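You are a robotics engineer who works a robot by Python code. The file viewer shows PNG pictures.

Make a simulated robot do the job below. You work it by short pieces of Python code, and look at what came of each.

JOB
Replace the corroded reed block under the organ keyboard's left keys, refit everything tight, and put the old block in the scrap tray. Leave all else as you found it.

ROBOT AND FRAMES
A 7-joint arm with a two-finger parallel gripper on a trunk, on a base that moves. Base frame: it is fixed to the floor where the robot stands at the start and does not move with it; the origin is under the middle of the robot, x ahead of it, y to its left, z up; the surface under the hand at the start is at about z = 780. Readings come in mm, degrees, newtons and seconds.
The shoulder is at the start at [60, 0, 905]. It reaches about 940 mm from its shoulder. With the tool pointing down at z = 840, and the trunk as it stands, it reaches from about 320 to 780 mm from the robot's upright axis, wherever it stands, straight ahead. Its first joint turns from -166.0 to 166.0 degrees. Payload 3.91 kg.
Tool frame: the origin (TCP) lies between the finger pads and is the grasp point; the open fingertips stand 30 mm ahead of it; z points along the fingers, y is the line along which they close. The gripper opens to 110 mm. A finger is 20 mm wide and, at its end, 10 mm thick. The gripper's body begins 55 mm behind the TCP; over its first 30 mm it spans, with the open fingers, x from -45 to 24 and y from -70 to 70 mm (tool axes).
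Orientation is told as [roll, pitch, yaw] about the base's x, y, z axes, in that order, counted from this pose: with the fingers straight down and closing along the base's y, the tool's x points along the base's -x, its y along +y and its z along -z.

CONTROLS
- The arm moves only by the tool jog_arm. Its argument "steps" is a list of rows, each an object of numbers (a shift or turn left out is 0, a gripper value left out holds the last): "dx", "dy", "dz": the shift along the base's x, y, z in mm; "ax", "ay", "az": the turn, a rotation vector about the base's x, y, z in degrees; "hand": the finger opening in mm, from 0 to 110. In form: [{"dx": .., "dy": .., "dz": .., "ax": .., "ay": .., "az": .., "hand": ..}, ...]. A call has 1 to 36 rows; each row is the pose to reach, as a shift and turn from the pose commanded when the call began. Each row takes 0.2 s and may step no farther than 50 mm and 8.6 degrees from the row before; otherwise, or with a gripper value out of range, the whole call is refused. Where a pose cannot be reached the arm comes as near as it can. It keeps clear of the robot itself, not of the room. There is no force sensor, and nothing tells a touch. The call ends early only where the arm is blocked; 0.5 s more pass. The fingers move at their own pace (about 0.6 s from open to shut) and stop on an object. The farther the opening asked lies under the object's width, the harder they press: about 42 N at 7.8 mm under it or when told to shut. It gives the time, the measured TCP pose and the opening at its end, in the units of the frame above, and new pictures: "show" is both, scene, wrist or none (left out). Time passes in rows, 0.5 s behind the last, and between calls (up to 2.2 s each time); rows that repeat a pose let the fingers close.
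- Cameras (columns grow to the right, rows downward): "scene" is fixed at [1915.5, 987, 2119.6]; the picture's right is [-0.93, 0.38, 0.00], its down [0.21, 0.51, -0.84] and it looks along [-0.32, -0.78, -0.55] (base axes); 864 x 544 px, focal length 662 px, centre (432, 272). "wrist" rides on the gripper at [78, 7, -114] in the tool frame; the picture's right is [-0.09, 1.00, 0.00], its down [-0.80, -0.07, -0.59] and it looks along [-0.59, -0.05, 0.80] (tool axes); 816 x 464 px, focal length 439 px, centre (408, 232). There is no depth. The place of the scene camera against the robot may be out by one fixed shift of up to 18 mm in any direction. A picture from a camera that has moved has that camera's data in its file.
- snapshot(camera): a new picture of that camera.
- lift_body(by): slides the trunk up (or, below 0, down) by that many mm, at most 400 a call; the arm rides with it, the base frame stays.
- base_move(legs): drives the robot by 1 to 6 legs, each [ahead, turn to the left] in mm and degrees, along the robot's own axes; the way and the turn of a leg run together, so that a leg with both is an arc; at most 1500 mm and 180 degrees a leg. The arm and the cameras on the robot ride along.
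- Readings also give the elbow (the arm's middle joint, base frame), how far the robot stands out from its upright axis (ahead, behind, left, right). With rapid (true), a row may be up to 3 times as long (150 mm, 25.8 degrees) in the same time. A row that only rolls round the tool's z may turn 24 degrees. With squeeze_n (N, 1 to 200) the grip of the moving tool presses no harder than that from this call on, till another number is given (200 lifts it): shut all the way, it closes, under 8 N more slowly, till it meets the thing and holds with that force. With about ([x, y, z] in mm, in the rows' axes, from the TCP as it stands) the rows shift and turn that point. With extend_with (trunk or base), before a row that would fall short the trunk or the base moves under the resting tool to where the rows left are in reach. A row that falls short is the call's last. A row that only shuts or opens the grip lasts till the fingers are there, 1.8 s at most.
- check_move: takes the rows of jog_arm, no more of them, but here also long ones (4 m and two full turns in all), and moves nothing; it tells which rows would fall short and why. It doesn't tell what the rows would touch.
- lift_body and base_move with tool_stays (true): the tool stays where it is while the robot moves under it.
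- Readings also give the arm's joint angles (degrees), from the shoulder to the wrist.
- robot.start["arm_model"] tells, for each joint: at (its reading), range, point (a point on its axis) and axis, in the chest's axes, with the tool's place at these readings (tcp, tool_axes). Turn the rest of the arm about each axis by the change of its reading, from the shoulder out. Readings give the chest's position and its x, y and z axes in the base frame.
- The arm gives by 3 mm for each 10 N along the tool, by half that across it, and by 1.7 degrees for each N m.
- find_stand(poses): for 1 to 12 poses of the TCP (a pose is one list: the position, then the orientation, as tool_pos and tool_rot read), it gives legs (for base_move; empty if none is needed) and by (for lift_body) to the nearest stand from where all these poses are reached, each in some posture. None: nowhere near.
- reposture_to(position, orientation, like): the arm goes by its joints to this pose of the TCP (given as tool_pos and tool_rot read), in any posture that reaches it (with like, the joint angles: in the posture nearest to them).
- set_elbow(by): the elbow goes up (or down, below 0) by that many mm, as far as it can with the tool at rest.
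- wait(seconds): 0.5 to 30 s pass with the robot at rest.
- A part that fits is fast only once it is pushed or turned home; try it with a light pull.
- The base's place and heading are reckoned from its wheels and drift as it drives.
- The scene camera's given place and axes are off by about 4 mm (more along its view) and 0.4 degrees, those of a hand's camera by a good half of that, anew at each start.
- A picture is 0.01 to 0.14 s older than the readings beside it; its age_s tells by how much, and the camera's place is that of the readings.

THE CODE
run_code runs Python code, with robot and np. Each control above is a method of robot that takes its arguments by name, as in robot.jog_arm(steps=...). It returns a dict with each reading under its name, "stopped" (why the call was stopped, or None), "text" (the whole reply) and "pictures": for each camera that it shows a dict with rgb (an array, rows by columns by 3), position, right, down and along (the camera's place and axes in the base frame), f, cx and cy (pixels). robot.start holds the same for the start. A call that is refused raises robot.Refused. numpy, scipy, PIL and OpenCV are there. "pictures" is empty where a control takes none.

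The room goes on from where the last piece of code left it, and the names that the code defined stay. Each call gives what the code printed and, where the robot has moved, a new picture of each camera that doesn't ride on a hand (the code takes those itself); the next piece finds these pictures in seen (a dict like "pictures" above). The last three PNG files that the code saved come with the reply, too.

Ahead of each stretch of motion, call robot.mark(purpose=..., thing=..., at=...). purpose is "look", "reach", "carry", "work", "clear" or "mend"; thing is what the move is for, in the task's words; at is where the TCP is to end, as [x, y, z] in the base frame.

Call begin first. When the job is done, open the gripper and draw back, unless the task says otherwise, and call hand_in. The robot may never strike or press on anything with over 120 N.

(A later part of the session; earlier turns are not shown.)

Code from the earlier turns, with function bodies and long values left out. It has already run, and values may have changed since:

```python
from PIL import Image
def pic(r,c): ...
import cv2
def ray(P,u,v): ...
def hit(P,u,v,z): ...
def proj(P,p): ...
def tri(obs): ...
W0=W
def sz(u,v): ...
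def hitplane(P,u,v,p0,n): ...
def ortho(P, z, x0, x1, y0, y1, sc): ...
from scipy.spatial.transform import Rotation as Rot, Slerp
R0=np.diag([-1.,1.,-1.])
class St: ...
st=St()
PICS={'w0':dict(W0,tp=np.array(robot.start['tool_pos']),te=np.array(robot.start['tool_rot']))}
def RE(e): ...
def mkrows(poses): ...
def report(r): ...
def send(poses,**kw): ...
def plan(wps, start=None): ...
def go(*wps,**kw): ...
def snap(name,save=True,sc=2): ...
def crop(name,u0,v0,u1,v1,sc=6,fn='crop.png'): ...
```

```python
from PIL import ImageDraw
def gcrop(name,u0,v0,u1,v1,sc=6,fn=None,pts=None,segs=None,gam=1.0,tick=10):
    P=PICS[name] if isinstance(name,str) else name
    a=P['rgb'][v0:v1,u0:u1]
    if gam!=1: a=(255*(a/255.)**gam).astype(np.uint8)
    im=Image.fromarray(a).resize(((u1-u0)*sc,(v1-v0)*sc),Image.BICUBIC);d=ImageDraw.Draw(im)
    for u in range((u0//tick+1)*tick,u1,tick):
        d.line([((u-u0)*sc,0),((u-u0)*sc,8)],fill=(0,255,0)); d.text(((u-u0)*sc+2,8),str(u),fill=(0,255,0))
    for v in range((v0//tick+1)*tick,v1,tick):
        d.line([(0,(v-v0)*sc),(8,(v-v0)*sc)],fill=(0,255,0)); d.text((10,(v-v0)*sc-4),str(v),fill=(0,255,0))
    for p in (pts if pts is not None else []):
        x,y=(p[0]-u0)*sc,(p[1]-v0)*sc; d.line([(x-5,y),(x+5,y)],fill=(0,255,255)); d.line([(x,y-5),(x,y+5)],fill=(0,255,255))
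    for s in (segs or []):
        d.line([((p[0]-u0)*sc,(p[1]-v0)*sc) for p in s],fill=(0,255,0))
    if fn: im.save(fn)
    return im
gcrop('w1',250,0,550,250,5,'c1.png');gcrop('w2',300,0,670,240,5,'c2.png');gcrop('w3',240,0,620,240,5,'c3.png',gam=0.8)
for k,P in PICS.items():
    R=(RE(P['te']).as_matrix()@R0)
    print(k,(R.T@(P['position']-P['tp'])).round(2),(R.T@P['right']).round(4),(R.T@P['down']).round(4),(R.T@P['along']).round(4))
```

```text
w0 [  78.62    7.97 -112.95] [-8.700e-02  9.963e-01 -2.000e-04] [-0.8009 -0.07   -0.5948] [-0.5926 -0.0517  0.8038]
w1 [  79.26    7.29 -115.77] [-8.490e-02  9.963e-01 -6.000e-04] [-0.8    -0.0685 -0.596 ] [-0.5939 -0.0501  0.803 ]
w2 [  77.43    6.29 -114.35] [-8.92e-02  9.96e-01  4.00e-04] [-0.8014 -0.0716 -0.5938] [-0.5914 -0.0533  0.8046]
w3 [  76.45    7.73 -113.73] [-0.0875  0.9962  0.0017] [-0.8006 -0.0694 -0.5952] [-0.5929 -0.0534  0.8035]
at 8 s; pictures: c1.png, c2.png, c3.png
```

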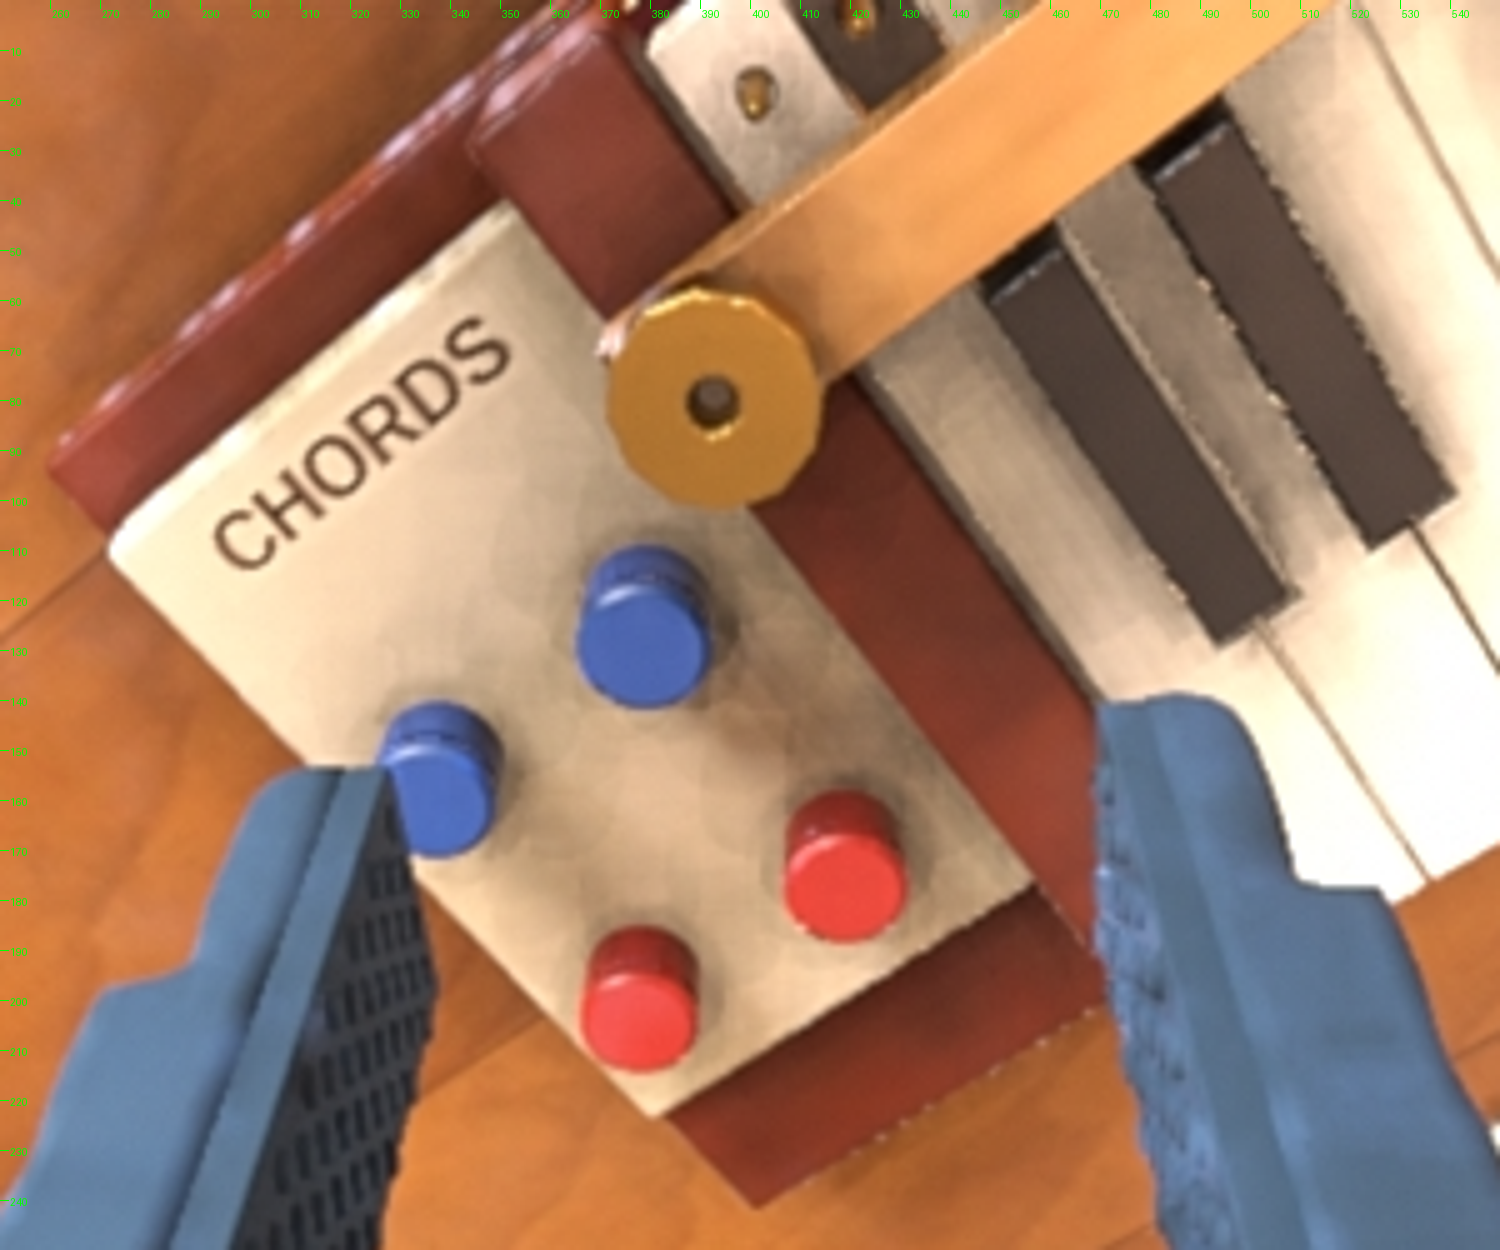

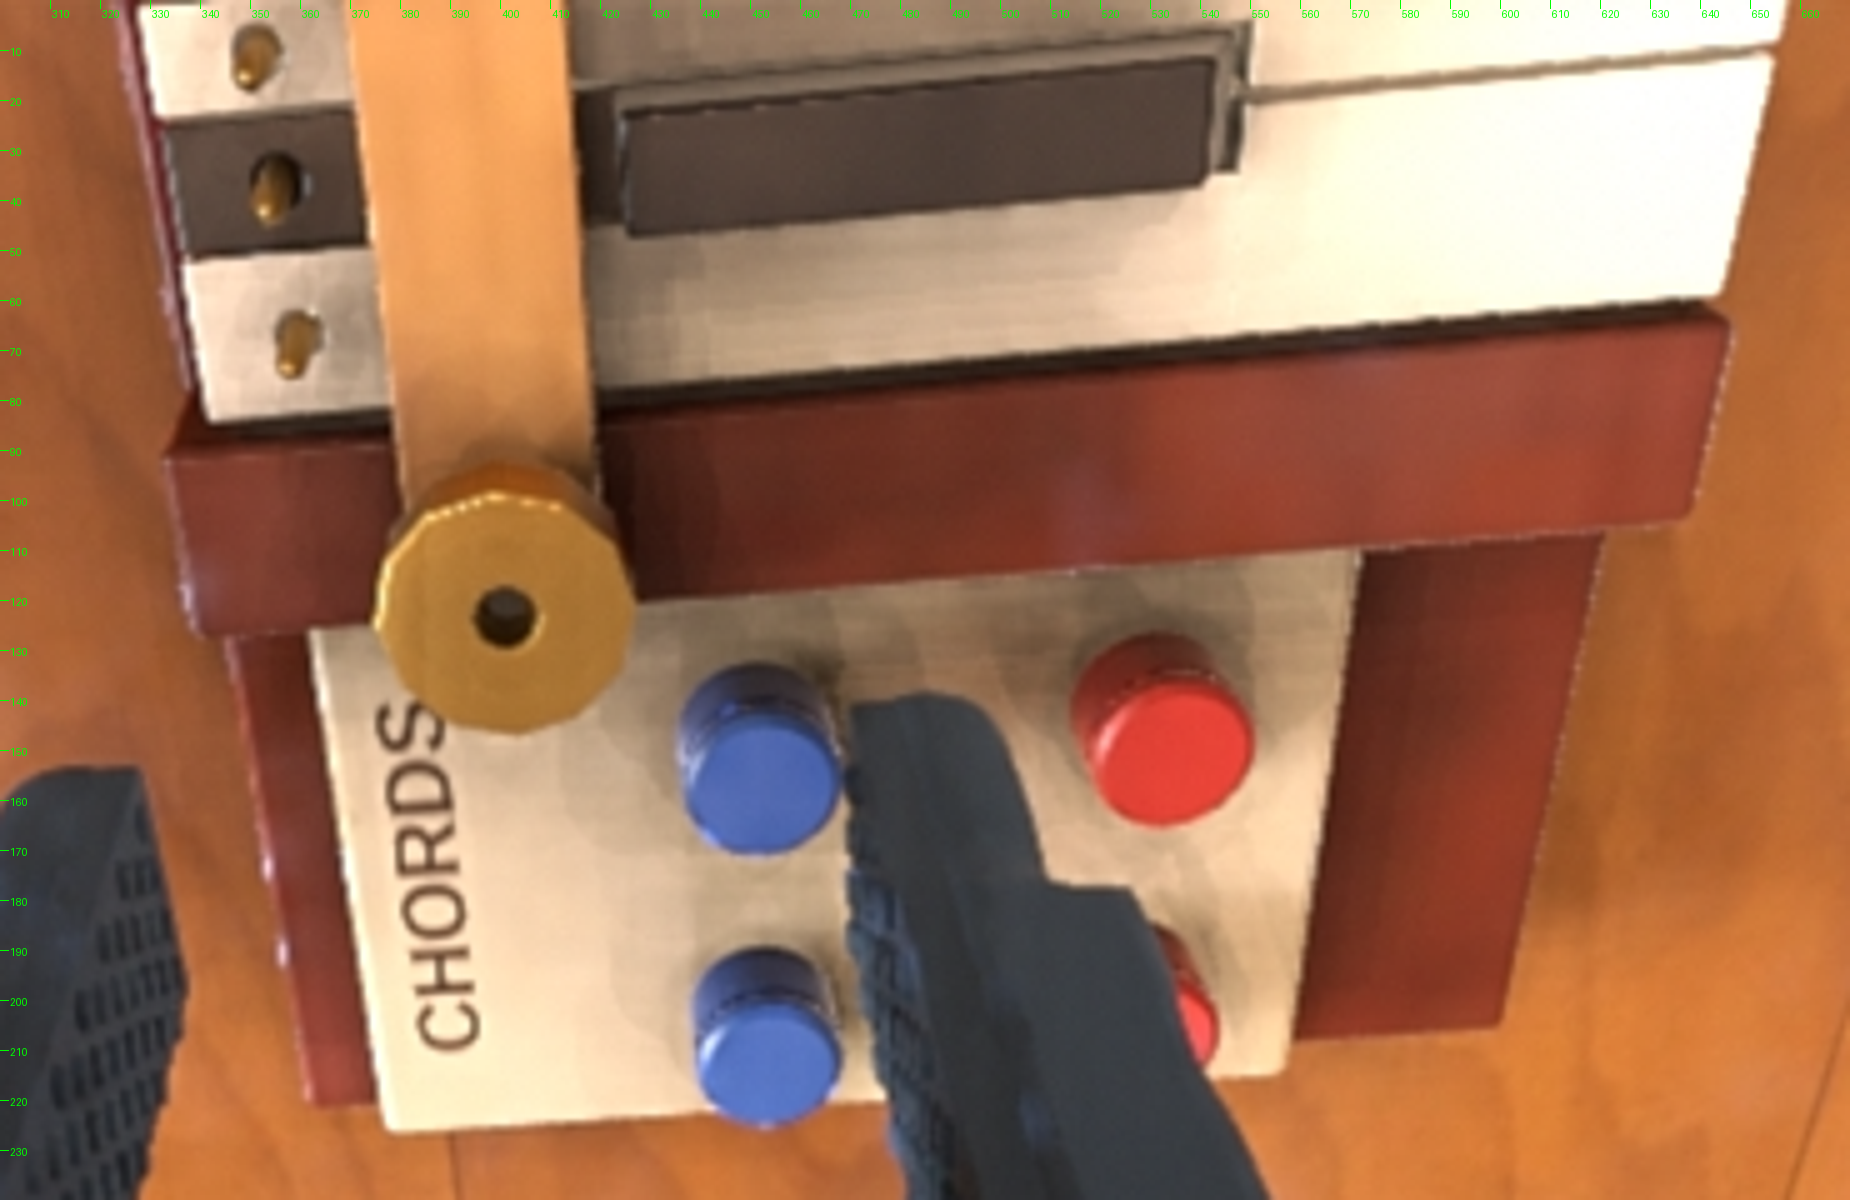

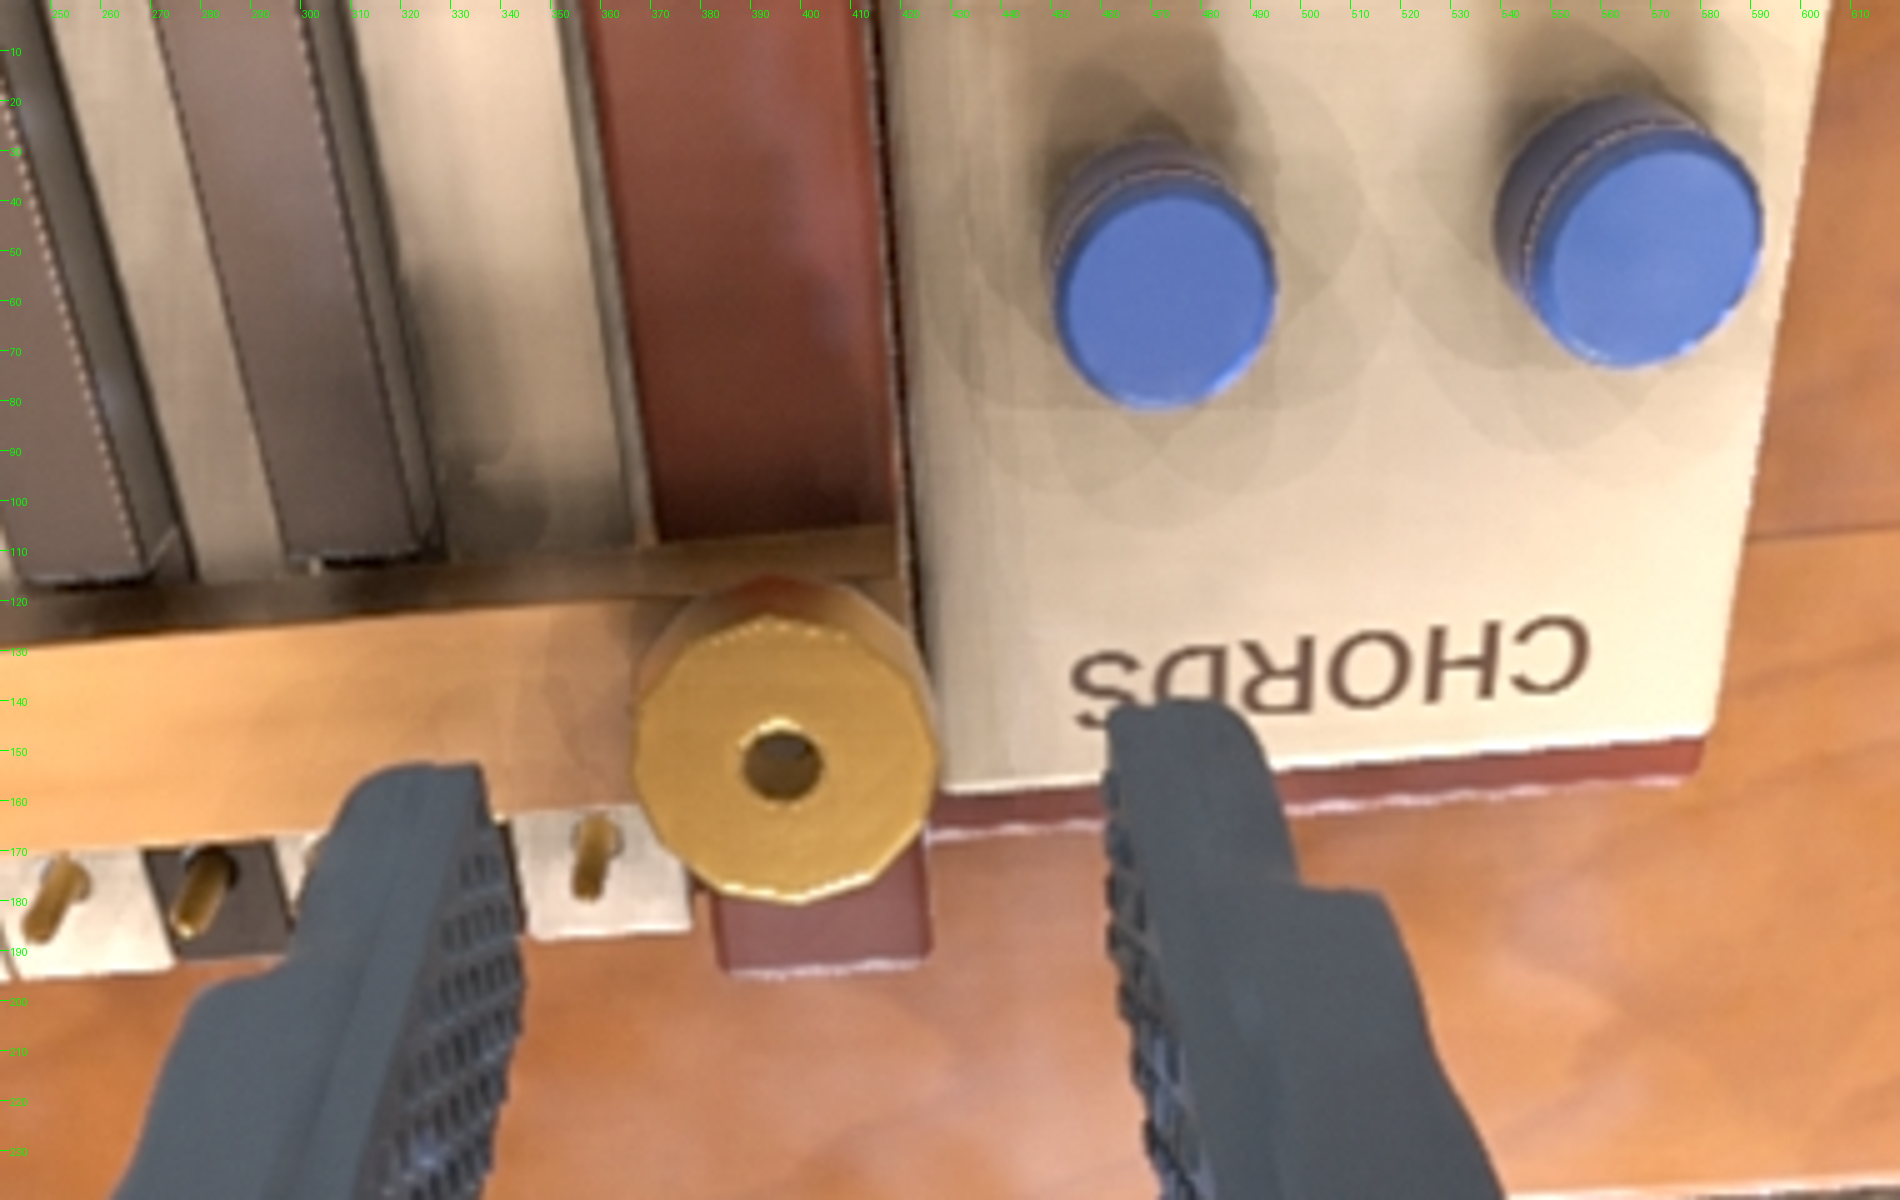

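```python
from scipy.optimize import least_squares
F=438.8
CT0=np.array([78,7.2,-114.1]); 
Rs=[ (RE(P['te']).as_matrix()@R0).T@np.stack([P['right'],P['down'],P['along']],1) for P in PICS.values()]
CR0=Rot.from_matrix(Rs).mean().as_matrix()
PICS['w0'].update(cp=np.array([441.1,-54.1,1027.6]),ce=np.array([-.1,-.1,-.1]))
PICS['w1'].update(cp=np.array([448,-205,1005.]),ce=np.array([0,0,-45.]))
PICS['w2'].update(cp=np.array([445,-200,955.]),ce=np.array([0,0,-103.]))
PICS['w3'].update(cp=np.array([444,-209,912.]),ce=np.array([0,0,-193.]))
def toolprior(P):
    Rc=np.stack([P['right'],P['down'],P['along']],1)
    R=Rot.from_matrix([Rc@CR0.T,RE(P['te']).as_matrix()@R0]).mean().as_matrix()
    return (P['tp']+P['position']-R@CT0)/2,R
z0=lambda u,v:(40+u/4,v/4)
z1=lambda u,v:(250+u/5,v/5)
z2=lambda u,v:(300+u/5,v/5)
z3=lambda u,v:(240+u/5,v/5)
h=lambda u,v:(u/2,v/2)
OBS={
'nutL':{'w0':z0(517,368),'w1':z1(714,400),'w2':z2(506,616),'w3':z3(783,762)},
'bo':{'w0':z0(187,404),'w2':z2(768,1068),'w3':z3(1650,255)},
'bi':{'w0':z0(419,433),'w1':z1(643,651),'w2':z2(763,786),'w3':z3(1168,301)},
'ri':{'w0':z0(472,664),'w1':z1(845,888),'w2':z2(1170,756)},
'ro':{'w0':z0(256,640),'w1':z1(640,1022)},
'pl_bo':{'w0':z0(38,68),'w1':z1(107,550),'w2':z2(386,1135),'w3':z3(1714,733)},
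'pl_fo':{'w0':z0(240,702),'w1':z1(652,1119),'w2':z2(1284,1075)},
'base_fo':{'w0':z0(295,801),'w1':z1(757,1209),'w2':z2(1503,1027)},
'ch_bo':{'w0':z0(482,90),'w1':z1(468,145),'w2':z2(195,638),'w3':z3(932,960)},
'C_bl':{'w0':z0(638,142),'w1':z1(645,48),'w2':z2(207,423),'w3':z3(692,931)},
'pinC':{'w0':z0(677,231),'w1':z1(756,103),'w2':z2(290,366),'w3':z3(589,888)},
'pinE':{'w0':z0(1008,276),'w3':z3(38,928)},
'pinDs':{'w0':z0(914,265),'w3':z3(186,922)},
'pinCs':{'w0':z0(768,244),'w2':z2(269,208)},
'Cs_fl':{'w1':z1(1220,648),'w2':z2(1203,186)},
'Cs_bl':{'w0':z0(759,444),'w1':z1(992,305),'w2':z2(630,238)},
'Ds_fl':{'w0':z0(909,731),'w1':z1(1370,551)},
'CD_f':{'w1':z1(1432,881),'w2':z2(1775,50)},
'DE_f':{'w0':z0(957,932),'w1':h(1130,318)},
'EF_f':{'w0':z0(1067,944),'w1':h(1193,282)},
'FG_f':{'w0':z0(1174,956),'w1':h(1257,244)},
'GA_f':{'w0':z0(1281,968),'w1':h(1326,204)},
'AB_f':{'w0':z0(1387,979),'w1':h(1399,161)},
'BC_f':{'w0':z0(1492,991),'w1':h(1476,116)},
'C2_f':{'w0':z0(1593,1002),'w1':h(1555,70)},
'foot':{'w0':z0(308,1016),'w2':h(1396,427)},
}
FING=[(110,-1,1,h(495,320)),(110,-1,-1,h(524,404)),(110,1,1,h(1108,267)),(110,1,-1,h(1100,358)),(49.7,-1,1,(328,153.4)),(49.7,-1,-1,(337.4,197)),(49.7,1,1,(469.6,140.6)),(44,-1,1,(335.6,153.2)),(44,1,1,(461.6,141.6))]
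def pj(Rc,tc,X):
    q=(np.atleast_2d(X)-tc)@Rc; return np.stack([408+F*q[:,0]/q[:,2],232+F*q[:,1]/q[:,2]],1)
def BA(OBS,usef=True):
    names=list(OBS);ims=sorted({k for o in OBS.values() for k in o})
    pri={k:toolprior(PICS[k]) for k in ims}
    X0=[tri([(PICS[k],*uv) for k,uv in OBS[n].items()])[0] for n in names]
    x0=np.concatenate([np.zeros(8+6*len(ims)),np.ravel(X0)])
    def unpack(x):
        ct=CT0+x[:3];cr=Rot.from_rotvec(x[3:6],degrees=True).as_matrix()@CR0
        T={k:(pri[k][0]+x[8+6*i:11+6*i],Rot.from_rotvec(x[11+6*i:14+6*i],degrees=True).as_matrix()@pri[k][1]) for i,k in enumerate(ims)}
        return ct,cr,T,x[8+6*len(ims):].reshape(-1,3)
    def res(x):
        ct,cr,T,X=unpack(x);r=[x[:3]/2,x[3:6]/0.25,x[6:8]/1.0]
        for i,k in enumerate(ims): r+= [x[8+6*i:11+6*i]/0.7,x[11+6*i:14+6*i]/0.1]
        for n,p in zip(names,X):
            for k,uv in OBS[n].items(): r.append((pj(T[k][1]@cr,T[k][0]+T[k][1]@ct,p)[0]-uv)/0.5)
        if usef:
            for g,sy,sx,uv in FING: r.append((pj(cr,ct,[sx*(10+x[6]),sy*g/2,30+x[7]])[0]-uv)/0.8)
        return np.concatenate(r)
    s=least_squares(res,x0,loss='soft_l1')
    ct,cr,T,X=unpack(s.x)
    print('mount',s.x[:8].round(2),'rms',np.sqrt(np.mean(s.fun**2)).round(2))
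    for i,k in enumerate(ims): print(k,s.x[8+6*i:14+6*i].round(2),'tool',T[k][0].round(1),'-cmd',(T[k][0]-PICS[k]['cp']).round(1))
    if usef: print(s.fun[-2*len(FING):].round(1))
    return ct,cr,T,dict(zip(names,X))
ct,cr,T,X=BA(OBS,False); print(X['nutL'])
ct,cr,T,X=BA(OBS)
d=X['C2_f']-X['CD_f'];print('yaw',np.degrees(np.arctan2(-d[0],d[1])))
for n,p in X.items(): print(n,p.round(1))
```

```text
mount [ 0.61  3.07  0.01  0.02  0.19  0.09 -0.    0.  ] rms 0.7
w0 [-0.41 -0.15  0.23 -0.06  0.09  0.02] tool [ 440.4  -53.9 1027.3] -cmd [-0.7  0.2 -0.3]
w1 [ 0.24  0.39  0.01  0.02 -0.06 -0.01] tool [ 446.6 -201.7 1006.7] -cmd [-1.4  3.3  1.7]
w2 [ 0.07 -0.48 -0.35 -0.01 -0.02 -0.06] tool [ 445.9 -200.8  952.4] -cmd [ 0.9 -0.8 -2.6]
w3 [0.05 0.21 0.08 0.03 0.01 0.02] tool [ 444.2 -209.   909.2] -cmd [ 0.2 -0.  -2.8]
[ 443.28939297 -207.09047643  858.31824261]
mount [-1.48  2.78  0.2  -0.04  0.26  0.39 -0.85 -0.05] rms 0.78
w0 [-0.61 -1.43  0.11 -0.07  0.07  0.03] tool [ 440.2  -55.1 1027.1] -cmd [-0.9 -1.  -0.5]
w1 [-0.14  1.12 -0.22  0.03 -0.03 -0.01] tool [ 446.2 -201.  1006.4] -cmd [-1.8  4.   1.4]
w2 [ 0.33  0.09 -0.33  0.   -0.02 -0.06] tool [ 446.2 -200.2  952.5] -cmd [ 1.2 -0.2 -2.5]
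w3 [ 0.33 -0.05  0.47  0.02  0.01  0.  ] tool [ 444.5 -209.3  909.6] -cmd [ 0.5 -0.3 -2.4]
[-0.3  0.3 -0.2  0.9  0.7  0.1 -0.6  0.4  1.4 -0.3  1.5 -0.7 -2.1  0.6
  1.7 -0.9 -2.2  0.3]
yaw -14.721443888903675
nutL [ 443.1 -206.9  861.1]
bo [ 451.4 -284.6  834. ]
bi [ 460.7 -246.1  834.5]
ri [ 507.3 -258.2  832. ]
ro [ 498.3 -297.1  832. ]
pl_bo [ 397.5 -289.2  819.8]
pl_fo [ 516.5 -317.7  819.6]
base_fo [ 549.6 -331.1  804. ]
ch_bo [ 406.  -208.9  834.9]
C_bl [ 416.3 -187.2  834.2]
pinC [ 428.7 -182.1  843.4]
pinE [ 440.9 -130.4  842.4]
pinDs [ 437.5 -144.9  843.8]
pinCs [ 432.2 -168.   842.9]
Cs_fl [ 516.9 -193.   846.5]
Cs_bl [ 464.5 -180.9  844.5]
Ds_fl [ 526.1 -172.9  838.6]
CD_f [ 572.4 -200.9  835.4]
DE_f [ 578.8 -178.9  833.4]
EF_f [ 584.7 -155.9  833. ]
FG_f [ 590.4 -133.4  832.4]
GA_f [ 596.4 -110.5  831.8]
AB_f [602.  -87.5 831.5]
BC_f [608.  -64.4 830.9]
C2_f [614.1 -42.  829.8]
foot [ 632.8 -388.   772.6]
at 8 s; pictures: none, as the robot has not moved
```

```python
from scipy.ndimage import map_coordinates, gaussian_filter
def edgepts(name,p0,p1,w=4,n=None,mode='edge',sgn=0):
    img=PICS[name]['rgb'].astype(float)
    p0=np.array(p0,float);p1=np.array(p1,float);L=np.linalg.norm(p1-p0);t=(p1-p0)/L;nn=np.array([-t[1],t[0]])
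    n=n or max(3,int(L/6));out=[]
    s=np.arange(-w-1,w+1.01,0.25)
    for f in np.linspace(0,1,n):
        c=p0+(p1-p0)*f
        G=c[None,None]+s[:,None,None]*nn+np.arange(-2,2.1,1)[None,:,None]*t
        pr=np.stack([map_coordinates(img[...,k],[G[...,1]-.5,G[...,0]-.5],order=1,mode='nearest').mean(1) for k in range(3)],1)
        pr=gaussian_filter(pr,(2,0))
        if mode=='edge':
            gg=np.gradient(pr,axis=0); g=np.linalg.norm(gg,axis=1)
            if sgn: g=g*(np.sign(gg.sum(1))==sgn)
        else: g=-pr.sum(1)
        i=4+np.argmax(g[4:-4]); den=g[i-1]-2*g[i]+g[i+1]
        o=np.clip(0.5*(g[i-1]-g[i+1])/den,-1,1) if den<0 else 0
        out.append(c+nn*(s[i]+o*.25))
    return np.array(out)
def bow(pts):
    c=pts.mean(0);u,s,vt=np.linalg.svd(pts-c);t=(pts-c)@vt[0];d=(pts-c)@vt[1]
    k=np.polyfit(t,d,2);return k[0]*(np.ptp(t)/2)**2,np.std(d-np.polyval(k,t))
e=np.vstack([edgepts('w3',(5,278),(240,263)),edgepts('w3',(555,241),(810,223))]);print(bow(e))
print(bow(edgepts('w3',(110,301),(675,263))))
print(bow(edgepts('w1',(5,182),(165,3))))
print(bow(edgepts('w1',(555,221),(810,75))))
print(bow(edgepts('w2',(763,5),(700,208))))
print(bow(edgepts('w3',(5,148),(350,121))))
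print(bow(edgepts('w0',(205,103),(468,138))))
print(bow(edgepts('w3',(60,396),(700,357))))
```

```text
(np.float64(0.09170024784707216), np.float64(0.14171192911350547))
(np.float64(0.814104057311904), np.float64(0.6738572112903468))
(np.float64(-0.0679729723144031), np.float64(0.0749971014038655))
(np.float64(0.005598078974138246), np.float64(0.02832985667636166))
(np.float64(-1.6408994989319523), np.float64(0.4686153001051759))
(np.float64(-0.1875312211656383), np.float64(0.15098250077119676))
(np.float64(-0.14088044763000143), np.float64(0.2868897782089529))
(np.float64(-0.25458038521009124), np.float64(0.18126865784158894))
at 8 s; pictures: none, as the robot has not moved
```

```python
PAR=dict(ox=443.1,oy=-206.9,psi=-14.5,zn=860.,zw=833.,zc=835.,zr=846.,zp=820.,zb=804.,zk=844.,zpin=843.,zt=780.,
 af=124.,ab=-31.,arf=9.,arb=-9.,apf=99.,apb=-24.,abf=134.,abb=-35.,acf=134.,acb=-35.,apin=-20.,
 bco=-10.,bci=10.,bpl=-91.,bbl=-94.,bC0=12.,zero=0.,zbb=834.,zrb=832.,abl=27.,ard=75.,bb1=-73.,bb2=-33.,ared=75.,bn2=215.)
for i in range(1,8): PAR['g%d'%i]=15+23.5*i
PAR.update(bC8=202.,p0=20.,p1=35.,p3=59.,p4=74.)
LINES=[] # (img,kind,par1,zpar,pts)
PTS=[]   # (img,(apar,bpar,zpar),uv)
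def addl(im,kind,c,z,p0,p1,mode='edge',w=2,sgn=0):
    e=edgepts(im,p0,p1,w=w,mode=mode,sgn=sgn); 
    LINES.append((im,kind,c,z,e))
addl('w0','b','af','zw',z0(870,923),z0(1585,1001))
for g,p,q in [('g3',(1068,480),(1067,935)),('g7',(1572,545),(1494,980)),('g2',(950,745),(957,925)),('g4',(1183,775),(1175,950)),('g5',(1298,790),(1282,960)),('g6',(1411,800),(1389,970))]: addl('w0','a',g,'zw',z0(*p),z0(*q),'dark')
addl('w0','b','arf','zr',z0(640,410),z0(1720,554))
addl('w0','a','bpl','zp',z0(45,90),z0(120,330));addl('w0','b','apf','zp',z0(280,709),z0(585,743))
addl('w0','a','bco','zc',z0(555,460),z0(595,730));addl('w0','a','bco','zc',z0(490,130),z0(510,240))
addl('w0','b','abf','zb',z0(305,802),z0(530,825))
addl('w0','a','bC8','zw',z0(1690,570),z0(1596,990))
# w1
addl('w1','b','af','zw',h(1080,348),h(1545,75))
for g,p,q in [('g1',(1004,255),(1066,346)),('g2',(1068,215),(1126,312)),('g3',(1048,10),(1189,275)),('g4',(1200,132),(1254,238)),('g5',(1276,85),(1323,198)),('g6',(1357,35),(1397,155)),('g7',(1443,5),(1474,108))]: addl('w1','a',g,'zw',h(*p),h(*q),'dark')
addl('w1','b','arf','zr',z1(850,372),z1(1290,12))
addl('w1','a','bpl','zp',z1(118,562),z1(295,752));addl('w1','a','bpl','zp',z1(430,892),z1(640,1108))
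addl('w1','b','apf','zp',z1(680,1104),z1(1020,892))
addl('w1','a','bco','zc',z1(760,520),z1(1020,868));addl('w1','a','bco','zc',z1(520,215),z1(595,310))
addl('w1','b','abf','zb',z1(770,1202),z1(1090,1012))
addl('w1','a','bC8','zw',h(1541,5),h(1554,62))
# w2
addl('w2','b','af','zw',z2(1771,70),z2(1723,285))
addl('w2','a','g1','zw',z2(1270,96),z2(1760,51),'dark')
addl('w2','b','arf','zr',z2(570,10),z2(598,440));addl('w2','b','arb','zr',z2(349,10),z2(399,440))
addl('w2','a','bpl','zp',z2(400,1134),z2(680,1112));addl('w2','a','bpl','zp',z2(1210,1080),z2(1275,1075))
addl('w2','b','apf','zp',z2(1358,565),z2(1297,1020));addl('w2','b','apb','zp',z2(311,650),z2(379,1095))
addl('w2','a','bco','zc',z2(660,599),z2(1340,551))
addl('w2','b','abf','zb',z2(1600,550),z2(1505,1015))
addl('w2','b','ab','zw',z2(185,270),z2(205,410));addl('w2','b','ab','zw',z2(138,15),z2(156,110))
# w3
addl('w3','a','g3','zw',h(348,8),h(424,230),'dark')
addl('w3','b','arb','zr',h(30,380),h(590,335));addl('w3','b','arf','zr',h(10,296),h(700,241))
addl('w3','a','bpl','zp',z3(1830,10),z3(1717,715));addl('w3','b','apb','zp',z3(950,795),z3(1090,785));addl('w3','b','apb','zp',z3(1290,770),z3(1700,735))
addl('w3','b','ab','zw',z3(545,941),z3(682,932));addl('w3','b','ab','zw',z3(25,978),z3(165,968));addl('w3','b','ab','zw',h(425,397),h(480,393));addl('w3','b','ab','zw',h(60,425),h(190,415))
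for n,par in dict(nutL=('zero','zero','zn'),bo=('abl','bb1','zbb'),bi=('abl','bb2','zbb'),ri=('ared','bb2','zrb'),ro=('ared','bb1','zrb'),pinC=('apin','p0','zpin'),pinCs=('apin','p1','zpin'),pinDs=('apin','p3','zpin'),pinE=('apin','p4','zpin')).items():
    for k,uv in OBS[n].items(): PTS.append((k,par,uv))
PTS.append(('w0',('zero','bn2','zn'),z0(1804,541)))
def Kw(p,P=None):
    P=P or PAR;c,s=np.cos(np.radians(P['psi'])),np.sin(np.radians(P['psi']));p=np.array(p,float)
    return np.stack([P['ox']+c*p[...,0]-s*p[...,1],P['oy']+s*p[...,0]+c*p[...,1],p[...,2]],-1)
def wK(p,P=None):
    P=P or PAR;c,s=np.cos(np.radians(P['psi'])),np.sin(np.radians(P['psi']));p=np.array(p,float);x=p[...,0]-P['ox'];y=p[...,1]-P['oy']
    return np.stack([c*x+s*y,-s*x+c*y,p[...,2]],-1)
def lres(Rc,tc,kind,c,z,e,P):
    A,B=([0,c,z],[50,c,z]) if kind=='a' else ([c,0,z],[c,50,z])
    A=(Kw(A,P)-tc)@Rc;B=(Kw(B,P)-tc)@Rc;n=np.cross(A,B);n=n/np.hypot(n[0],n[1])
    return (e[:,0]-408)*n[0]+(e[:,1]-232)*n[1]+F*n[2]
def BA2(usef=True,verbose=True):
    global CT,CR,TT
    ims=sorted({l[0] for l in LINES}|{p[0] for p in PTS});pri={k:toolprior(PICS[k]) for k in ims}
    used=['ox','oy','psi']+sorted(({l[2] for l in LINES}|{l[3] for l in LINES}|{q for p in PTS for q in p[1]})-{'zero'})
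    n0=8+6*len(ims);p0=np.array([PAR[k] for k in used])
    def unpack(x):
        ct=CT0+x[:3];cr=Rot.from_rotvec(x[3:6],degrees=True).as_matrix()@CR0
        T={k:(pri[k][0]+x[8+6*i:11+6*i],Rot.from_rotvec(x[11+6*i:14+6*i],degrees=True).as_matrix()@pri[k][1]) for i,k in enumerate(ims)}
        P=dict(PAR);P.update(zip(used,p0+x[n0:]));return ct,cr,T,P
    def res(x):
        ct,cr,T,P=unpack(x);r=[x[:3]/2,x[3:6]/0.3,x[6:8]/1.0,x[n0:]/30]
        C={k:(T[k][1]@cr,T[k][0]+T[k][1]@ct) for k in ims}
        for i,k in enumerate(ims): r+= [x[8+6*i:11+6*i]/0.7,x[11+6*i:14+6*i]/0.1]
        for k,kind,c,z,e in LINES:
            d=lres(*C[k],kind,P[c],P[z],e,P)/0.4; d=np.sign(d)*np.sqrt(2*(np.sqrt(1+d*d)-1)); r.append(d*min(1,np.sqrt(3/len(e))))
        for k,par,uv in PTS: r.append((pj(*C[k],Kw([P[q] for q in par],P))[0]-uv)/0.6)
        if usef:
            for g,sy,sx,uv in FING: r.append((pj(cr,ct,[sx*(10+x[6]),sy*g/2,30+x[7]])[0]-uv)/1.0)
        return np.concatenate(r)
    s=least_squares(res,np.zeros(n0+len(used)))
    ct,cr,T,P=unpack(s.x);PAR.update(P);CT,CR,TT=ct,cr,T
    sd=np.sqrt(np.diag(np.linalg.inv(s.jac.T@s.jac)))
    print('mount',s.x[:8].round(2),'sd',sd[:8].round(2),'cost',s.cost.round(1))
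    if verbose:
        for i,k in enumerate(ims): print(k,s.x[8+6*i:14+6*i].round(2),'tool',T[k][0].round(1),'-cmd',(T[k][0]-PICS[k]['cp']).round(1))
        print({k:(round(float(P[k]),2),round(float(q),1)) for k,q in zip(used,sd[n0:])})
        for k,kind,c,z,e in LINES:
            d=lres(T[k][1]@cr,T[k][0]+T[k][1]@ct,kind,P[c],P[z],e,P)
            if abs(np.median(d))>0.5 or d.std()>0.6: print('  line',k,c,z,np.median(d).round(2),d.std().round(2))
        for k,par,uv in PTS:
            d=pj(T[k][1]@cr,T[k][0]+T[k][1]@ct,Kw([P[q] for q in par],P))[0]-uv
            if np.abs(d).max()>1: print('  pt',k,par,d.round(1))
        if usef: print(s.fun[-2*len(FING):].round(1))
BA2(False);BA2()
```

```text
mount [ 1.59  3.04 -0.13 -0.03  0.04  0.09  0.   -0.  ] sd [0.69 0.64 1.96 0.09 0.1  0.24 1.   1.  ] cost 37.2
w0 [-0.36 -0.04 -0.12 -0.07  0.01 -0.01] tool [ 440.4  -53.7 1026.9] -cmd [-0.7  0.4 -0.7]
w1 [ 0.2   0.5   0.09  0.02 -0.02  0.02] tool [ 446.6 -201.6 1006.8] -cmd [-1.4  3.4  1.8]
w2 [-0.06 -0.56 -0.28  0.   -0.03 -0.06] tool [ 445.8 -200.9  952.5] -cmd [ 0.8 -0.9 -2.5]
w3 [0.21 0.1  0.33 0.01 0.02 0.03] tool [ 444.4 -209.1  909.5] -cmd [ 0.4 -0.1 -2.5]
{'ox': (443.3, 0.5), 'oy': (-207.15, 0.5), 'psi': (-13.17, 0.2), 'ab': (-31.15, 0.3), 'abf': (134.15, 1.1), 'abl': (26.88, 0.3), 'af': (127.59, 0.7), 'apb': (-26.13, 0.3), 'apf': (99.55, 0.6), 'apin': (-20.13, 0.2), 'arb': (-9.97, 0.2), 'ared': (75.31, 0.5), 'arf': (9.96, 0.2), 'bC8': (201.68, 1.0), 'bb1': (-75.2, 0.5), 'bb2': (-34.89, 0.3), 'bco': (-10.78, 0.4), 'bn2': (214.68, 1.2), 'bpl': (-92.87, 0.6), 'g1': (36.28, 0.3), 'g2': (59.91, 0.4), 'g3': (83.69, 0.5), 'g4': (107.32, 0.6), 'g5': (131.06, 0.7), 'g6': (154.73, 0.8), 'g7': (178.44, 0.9), 'p0': (21.25, 0.3), 'p1': (36.14, 0.4), 'p3': (60.21, 0.4), 'p4':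 (75.09, 0.5), 'zb': (800.89, 2.9), 'zbb': (830.12, 2.4), 'zc': (831.06, 2.5), 'zn': (857.53, 2.3), 'zp': (815.02, 2.5), 'zpin': (839.93, 2.4), 'zr': (844.31, 2.4), 'zrb': (829.41, 2.5), 'zw': (830.19, 2.4)}
  line w3 arb zr 0.0 0.66
  pt w0 ('abl', 'bb1', 'zbb') [-1.2  0.4]
  pt w0 ('abl', 'bb2', 'zbb') [-1.3  0.7]
  pt w1 ('abl', 'bb2', 'zbb') [-0.3 -1.3]
mount [-1.02  2.64  0.2  -0.07  0.15  0.35 -0.79 -0.02] sd [0.36 0.35 0.95 0.08 0.1  0.15 0.15 0.89] cost 52.8
w0 [-0.81 -1.24 -0.42 -0.08  0.01 -0.04] tool [ 440.   -54.9 1026.6] -cmd [-1.1 -0.8 -1. ]
w1 [-0.39  1.37 -0.27  0.05  0.    0.03] tool [ 446.  -200.7 1006.4] -cmd [-2.   4.3  1.4]
w2 [ 0.38  0.32 -0.12  0.01 -0.03 -0.07] tool [ 446.2 -200.   952.7] -cmd [ 1.2 -0.  -2.3]
w3 [ 0.83 -0.44  0.8  -0.    0.01  0.03] tool [ 445.  -209.7  909.9] -cmd [ 1.  -0.7 -2.1]
{'ox': (443.09, 0.4), 'oy': (-207.07, 0.5), 'psi': (-13.45, 0.2), 'ab': (-30.83, 0.2), 'abf': (132.66, 1.0), 'abl': (26.47, 0.2), 'af': (126.09, 0.6), 'apb': (-25.77, 0.3), 'apf': (98.22, 0.5), 'apin': (-19.88, 0.2), 'arb': (-9.84, 0.2), 'ared': (74.26, 0.4), 'arf': (9.8, 0.2), 'bC8': (199.36, 0.8), 'bb1': (-74.12, 0.4), 'bb2': (-34.39, 0.3), 'bco': (-10.75, 0.4), 'bn2': (212.14, 0.9), 'bpl': (-91.62, 0.5), 'g1': (35.73, 0.3), 'g2': (59.16, 0.3), 'g3': (82.64, 0.4), 'g4': (106.02, 0.5), 'g5': (129.5, 0.5), 'g6': (152.9, 0.6), 'g7': (176.37, 0.7), 'p0': (20.92, 0.3), 'p1': (35.61, 0.3), 'p3': (59.39, 0.4), 'p4': (74.07, 0.4), 'zb': (803.45, 2.2), 'zbb': (833.02, 1.4), 'zc': (833.61, 1.6), 'zn': (860.14, 1.3), 'zp': (817.96, 1.5), 'zpin': (842.5, 1.3), 'zr': (847.03, 1.3), 'zrb': (832.3, 1.5), 'zw': (832.71, 1.4)}
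  line w3 arb zr 0.08 0.66
  pt w0 ('abl', 'bb1', 'zbb') [-1.   0.5]
  pt w0 ('abl', 'bb2', 'zbb') [-1.3  0.7]
  pt w1 ('abl', 'bb2', 'zbb') [-0.3 -1.3]
[-0.   0.3  0.1  0.9  0.4  0.3 -0.7  0.7  1.3 -0.2  1.4 -0.3 -1.7  0.6
  1.5 -0.6 -1.8  0.3]
at 8 s; pictures: none, as the robot has not moved
```

```python
def cam(name):
    if name in TT: p,R=TT[name]
    else: p,R=toolprior(PICS[name])
    Rc=R@CR; return dict(position=p+R@CT,right=Rc[:,0],down=Rc[:,1],along=Rc[:,2],f=F,cx=408,cy=232,rgb=PICS[name]['rgb'])
C=cam('w3')
for uv in [(770,617),(800,903),(635,770),(940,755),(724,892),(868,875),(662,842),(920,820),(850,632),(912,685)]:
    p=hit(C,*z3(*uv),860)-Kw([0,0,860]);print(np.hypot(*p[:2]).round(1),(np.degrees(np.arctan2(p[1],p[0]))%30).round(1))
def snap(name,save=True,sc=2):
    r=robot.snapshot(camera='wrist');P=dict(r['pictures']['wrist'])
    P['tp']=np.array(st.last['tool_pos']);P['te']=np.array(st.last['tool_rot']);P['gap']=st.last['finger_gap'];P['cp']=st.p.copy();P['ce']=st.e.copy()
    PICS[name]=P; TT.pop(name,None)
    if save: Image.fromarray(P['rgb']).resize((816*sc,464*sc),Image.LANCZOS).save(name+'.png')
    print(name,'prior-cmd',(toolprior(P)[0]-st.p).round(1))
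    return P
print(robot.check_move(steps=[dict(dz=-30,az=a) for a in (-12,100,200,300,320,335)])['text'])
```

```text
12.5 15.8
13.3 16.6
12.3 15.1
12.7 14.2
13.3 18.0
12.6 15.0
12.7 17.1
12.4 16.2
12.4 16.0
12.3 14.6
every row is in reach
at 8 s; pictures: scene
```

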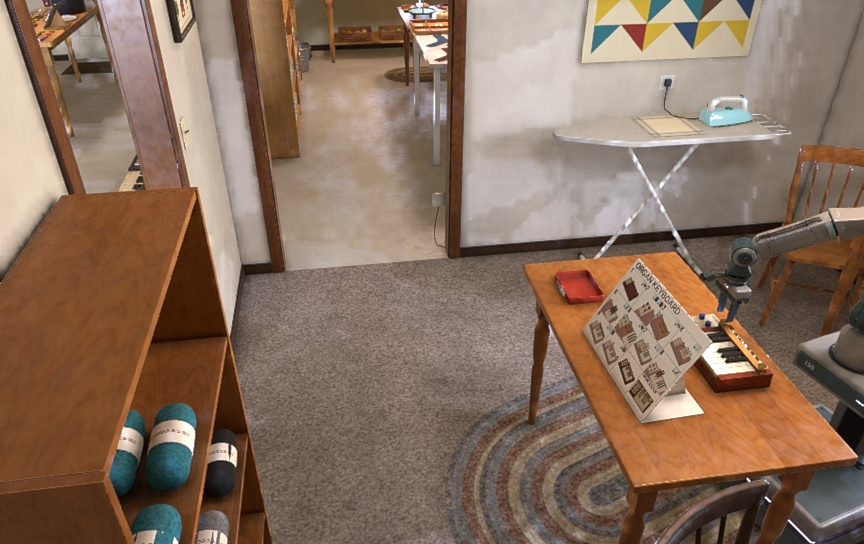

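```python
go(([442.8,-206.8,882],-208,40,12))
snap('w4')
C=cam('w4');print(proj(C,Kw([0,0,860]))*2)
```

```text
t 8.7 pos [ 443.1 -208.9  880.2] rot [-1.000e-01 -1.000e-01  1.518e+02] gap 40.1 | err [ 0.3 -2.1 -1.8] [ 0.1  0.  -0.2] | J [-3.9, 18.4, -38.8, 112.1, 14.2, 54.3, 166.3] stop None
w4 prior-cmd [ 0.1 -2.1 -1.9]
[791.46738354 371.50001448]
at 9 s; pictures: scene, w4.png
```

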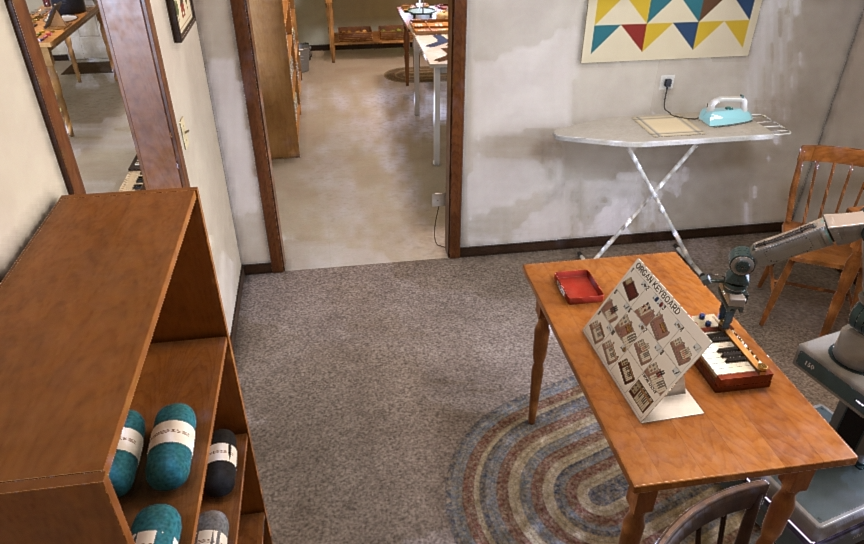

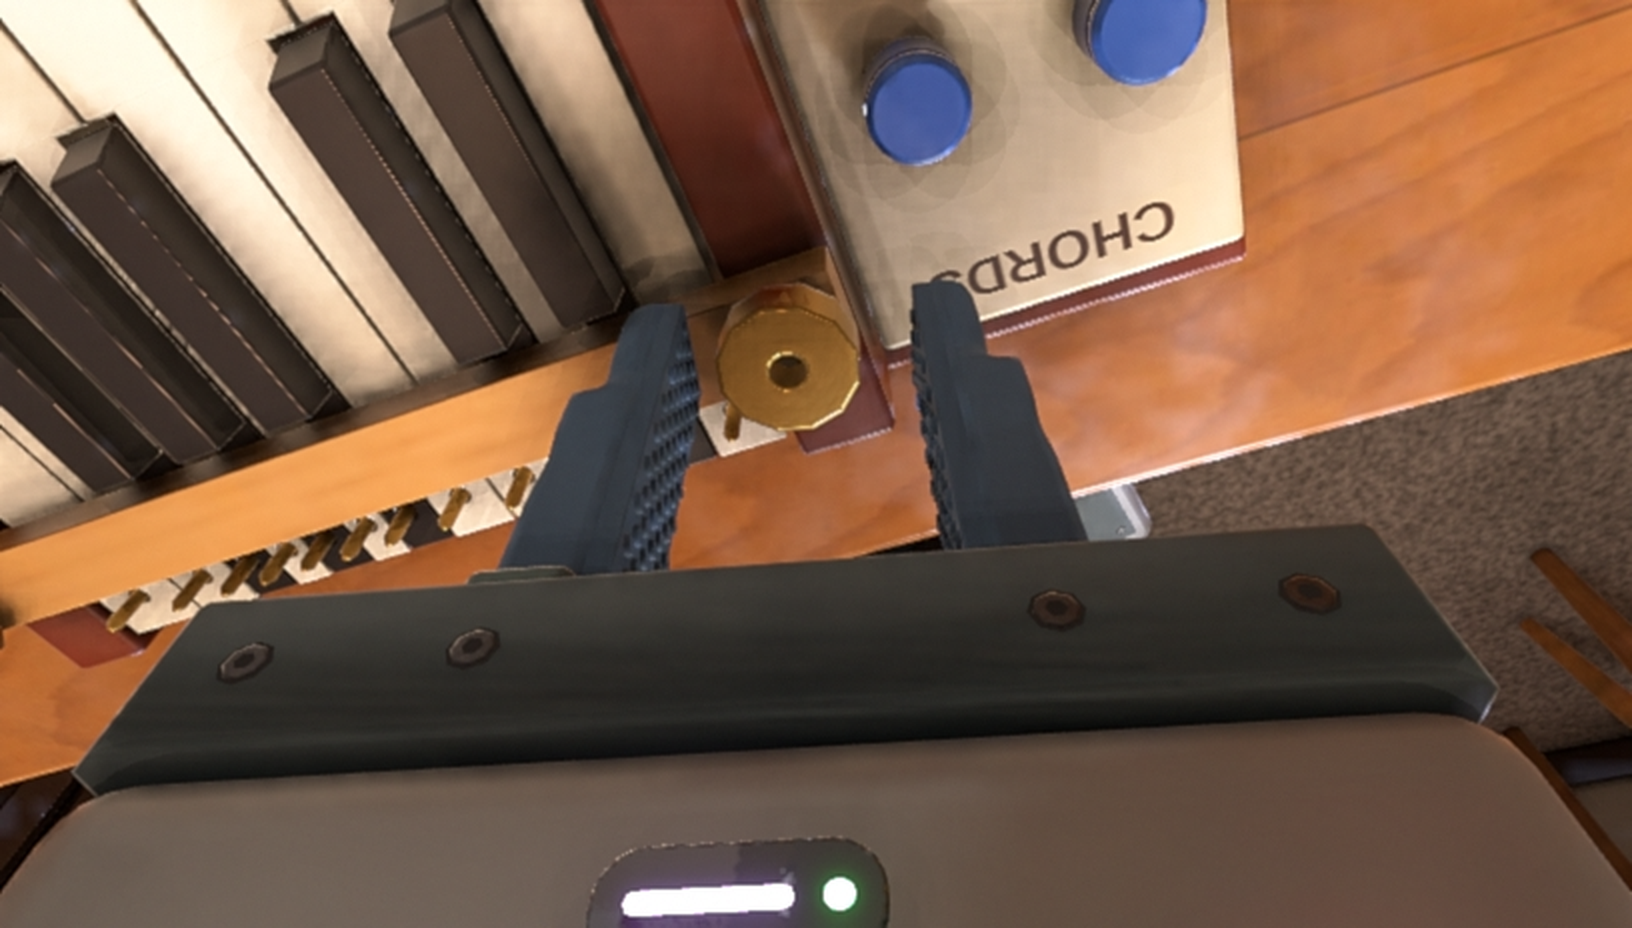

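```python
def fmask(gap):
    m=np.zeros((464,816),np.uint8)
    cv2.fillPoly(m,[np.int32([[25,385],[95,293],[690,252],[760,340],[816,440],[816,464],[0,464]])],1)
    for s in(-1,1):
        for (y1,za,zb) in((12,31.5,10),(19,14,-60)):
            Q=np.array([[x,s*(gap/2+y),z] for x in(-11,11) for y in(-1.5,y1) for z in(za,zb)],float)
            cv2.fillConvexPoly(m,cv2.convexHull(np.int32(pj(CR,CT,Q))),1)
    return cv2.dilate(m,np.ones((7,7),np.uint8))
# model segments: (kind, c, z, from, to, mode, tag)
SEG=[('b','af','zw',86,198,'edge','R'),('b','af','zw',14,80,'edge','L'),
 ('a','g3','zw',14,122,'dark','L'),('a','g7','zw',14,122,'dark','R'),
 ('a','g1','zw',88,122,'dark','L'),('a','g2','zw',88,122,'dark','L'),
 ('a','g4','zw',90,122,'dark','R'),('a','g5','zw',90,122,'dark','R'),('a','g6','zw',90,122,'dark','R'),
 ('a','bpl','zp',-23,15,'edge','R'),('a','bpl','zp',40,62,'edge','R'),('a','bpl','zp',84,96,'edge','R'),('b','apf','zp',-89,-20,'edge','R'),('b','apb','zp',-89,-20,'edge','R'),
 ('a','bco','zc',20,128,'edge','R'),('b','abf','zb',-92,-22,'edge','R'),
 ('b','arf','zr',18,194,'edge','rail'),('b','arb','zr',18,194,'edge','rail'),
 ('b','ab','zw',85,96,'edge','R'),('b','ab','zw',165,198,'edge','R')]
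def visible_ok(kind,c,z,ck):
    # skip edges whose side face is turned to the camera (ambiguous)
    if c=='apb': return ck[0]>PAR['apb']-3
    if c=='apf': return ck[0]<PAR['apf']+3
    if c=='af': return ck[0]<PAR['af']+3
    if c=='ab': return ck[0]>PAR['ab']-3
    if c=='abf': return ck[0]<PAR['abf']+3
    if c=='arf': return ck[0]<PAR['arf']+3
    if c=='arb': return ck[0]>PAR['arb']-3
    if c=='bco': return ck[1]>PAR['bco']-3
    if c=='bpl': return ck[1]>PAR['bpl']-3
    return True
def locate(name,tags=('R','L','rail'),pts=(),excl=(),draw=None,keep=False,ws=(6,3,2),init=None):
    P=PICS[name];p0,Rp=toolprior(P);m=fmask(P['gap'])
    for q in excl: cv2.fillPoly(m,[np.int32(q)],1)
    x=np.zeros(6) if init is None else np.array(init,float)
    def pose(x): return p0+x[:3],Rot.from_rotvec(x[3:],degrees=True).as_matrix()@Rp
    for w in ws:
        p,R=pose(x);Rc,tc=R@CR,p+R@CT;ck=wK(tc);L=[]
        for kind,c,z,t0,t1,mode,tag in SEG:
            if tag not in tags or not visible_ok(kind,c,z,ck): continue
            ts=np.arange(t0,t1+.1,1.0)
            Q=np.array([[t,PAR[c],PAR[z]] if kind=='a' else [PAR[c],t,PAR[z]] for t in ts]);Wq=Kw(Q)
            uv=pj(Rc,tc,Wq);ok=(((Wq-tc)@Rc)[:,2]>20)&(uv[:,0]>8)&(uv[:,0]<808)&(uv[:,1]>6)&(uv[:,1]<456)
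            ok[ok]=m[uv[ok,1].astype(int),uv[ok,0].astype(int)]==0
            idx=np.where(ok)[0]
            for run in np.split(idx,np.where(np.diff(idx)>1)[0]+1):
                if len(run)>=6: L.append((name,kind,c,z,edgepts(name,uv[run[0]],uv[run[-1]],w=w,mode=mode)))
        def res(x):
            p,R=pose(x);Rc,tc=R@CR,p+R@CT;r=[x[:3]/1.5,x[3:]/0.15]
            for _,kind,c,z,e in L:
                d=lres(Rc,tc,kind,PAR[c],PAR[z],e,PAR)/0.4; d=np.sign(d)*np.sqrt(np.log1p(d*d)); r.append(d*min(1,np.sqrt(4/len(e))))
            for k,uv in pts: r.append((pj(Rc,tc,Kw(k))[0]-uv)/0.6)
            return np.concatenate(r)
        s=least_squares(res,x);x=s.x
    p,R=pose(x);TT[name]=(p,R);Rc,tc=R@CR,p+R@CT
    sd=np.sqrt(np.diag(np.linalg.inv(s.jac.T@s.jac)))
    e=Rot.from_matrix(R@R0).as_euler('xyz',degrees=True)
    print(name,'tool',p.round(2),'K',wK(p).round(2),'rot',e.round(2),'| vs prior',x.round(2),'sd',sd[:3].round(2),'| vs cmd',(p-P['cp']).round(2))
    print('   ',[(c,round(float(np.median(lres(Rc,tc,kind,PAR[c],PAR[z],e,PAR))),1)) for _,kind,c,z,e in L])
    if keep:
        for l in L:
            d=lres(Rc,tc,l[1],PAR[l[2]],PAR[l[3]],l[4],PAR);g=np.abs(d-np.median(d))<0.8
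            if abs(np.median(d))<1.2 and g.sum()>=3: LINES.append(l[:4]+(l[4][g],))
    if draw: gcrop(name,0,0,816,330,2,draw,pts=np.vstack([l[4] for l in L]),tick=50)
    return p,R
locate('w4',pts=[([0,0,PAR['zn']],(393.4,185.6))],draw='c1.png',keep=True)
PTS.append(('w4',('zero','zero','zn'),(393.4,185.6)))
BA2()
```

```text
w4 tool [ 442.52 -209.58  880.66] K [ 3.0000e-02 -2.5800e+00  8.8066e+02] rot [-1.600e-01 -1.000e-01  1.518e+02] | vs prior [-0.41 -0.65  0.52  0.09  0.01  0.01] sd [0.18 0.1  0.11] | vs cmd [-0.28 -2.78 -1.34]
    [('g3', 0.0), ('g7', 0.0), ('bpl', -0.0), ('apb', 0.1), ('arb', -0.0)]
mount [-0.98  2.71  0.16 -0.05  0.15  0.35 -0.79 -0.04] sd [0.34 0.31 0.95 0.07 0.09 0.15 0.15 0.89] cost 54.5
w0 [-0.74 -1.13 -0.53 -0.07  0.02 -0.04] tool [ 440.1  -54.8 1026.5] -cmd [-1.  -0.7 -1.1]
w1 [-0.31  1.49 -0.37  0.05 -0.    0.03] tool [ 446.1 -200.6 1006.3] -cmd [-1.9  4.4  1.3]
w2 [ 0.46  0.43 -0.19  0.02 -0.04 -0.06] tool [ 446.3 -199.9  952.6] -cmd [ 1.3  0.1 -2.4]
w3 [ 0.91 -0.32  0.7  -0.02  0.    0.02] tool [ 445.1 -209.6  909.8] -cmd [ 1.1 -0.6 -2.2]
w4 [-0.33 -0.47  0.39  0.04  0.    0.01] tool [ 442.6 -209.4  880.5] -cmd [-0.2 -2.6 -1.5]
{'ox': (443.18, 0.4), 'oy': (-206.9, 0.4), 'psi': (-13.44, 0.2), 'ab': (-30.84, 0.2), 'abf': (132.67, 0.9), 'abl': (26.49, 0.2), 'af': (126.16, 0.5), 'apb': (-25.77, 0.3), 'apf': (98.26, 0.4), 'apin': (-19.87, 0.2), 'arb': (-9.82, 0.2), 'ared': (74.29, 0.4), 'arf': (9.82, 0.2), 'bC8': (199.34, 0.7), 'bb1': (-74.2, 0.4), 'bb2': (-34.46, 0.3), 'bco': (-10.81, 0.3), 'bn2': (212.09, 0.8), 'bpl': (-91.71, 0.4), 'g1': (35.67, 0.2), 'g2': (59.1, 0.3), 'g3': (82.61, 0.3), 'g4': (105.98, 0.4), 'g5': (129.46, 0.5), 'g6': (152.87, 0.5), 'g7': (176.33, 0.6), 'p0': (20.86, 0.2), 'p1': (35.56, 0.3), 'p3': (59.34, 0.3), 'p4':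 (74.02, 0.4), 'zb': (803.41, 2.0), 'zbb': (832.92, 1.3), 'zc': (833.52, 1.4), 'zn': (860.18, 1.2), 'zp': (817.84, 1.3), 'zpin': (842.41, 1.2), 'zr': (846.91, 1.2), 'zrb': (832.2, 1.3), 'zw': (832.57, 1.2)}
  line w3 arb zr 0.07 0.66
  pt w0 ('abl', 'bb1', 'zbb') [-1.1  0.5]
  pt w0 ('abl', 'bb2', 'zbb') [-1.3  0.7]
  pt w1 ('abl', 'bb2', 'zbb') [-0.3 -1.3]
[-0.1  0.3  0.1  0.9  0.3  0.3 -0.8  0.7  1.2 -0.2  1.4 -0.3 -1.8  0.7
  1.4 -0.6 -1.8  0.4]
at 9 s; pictures: c1.png
```

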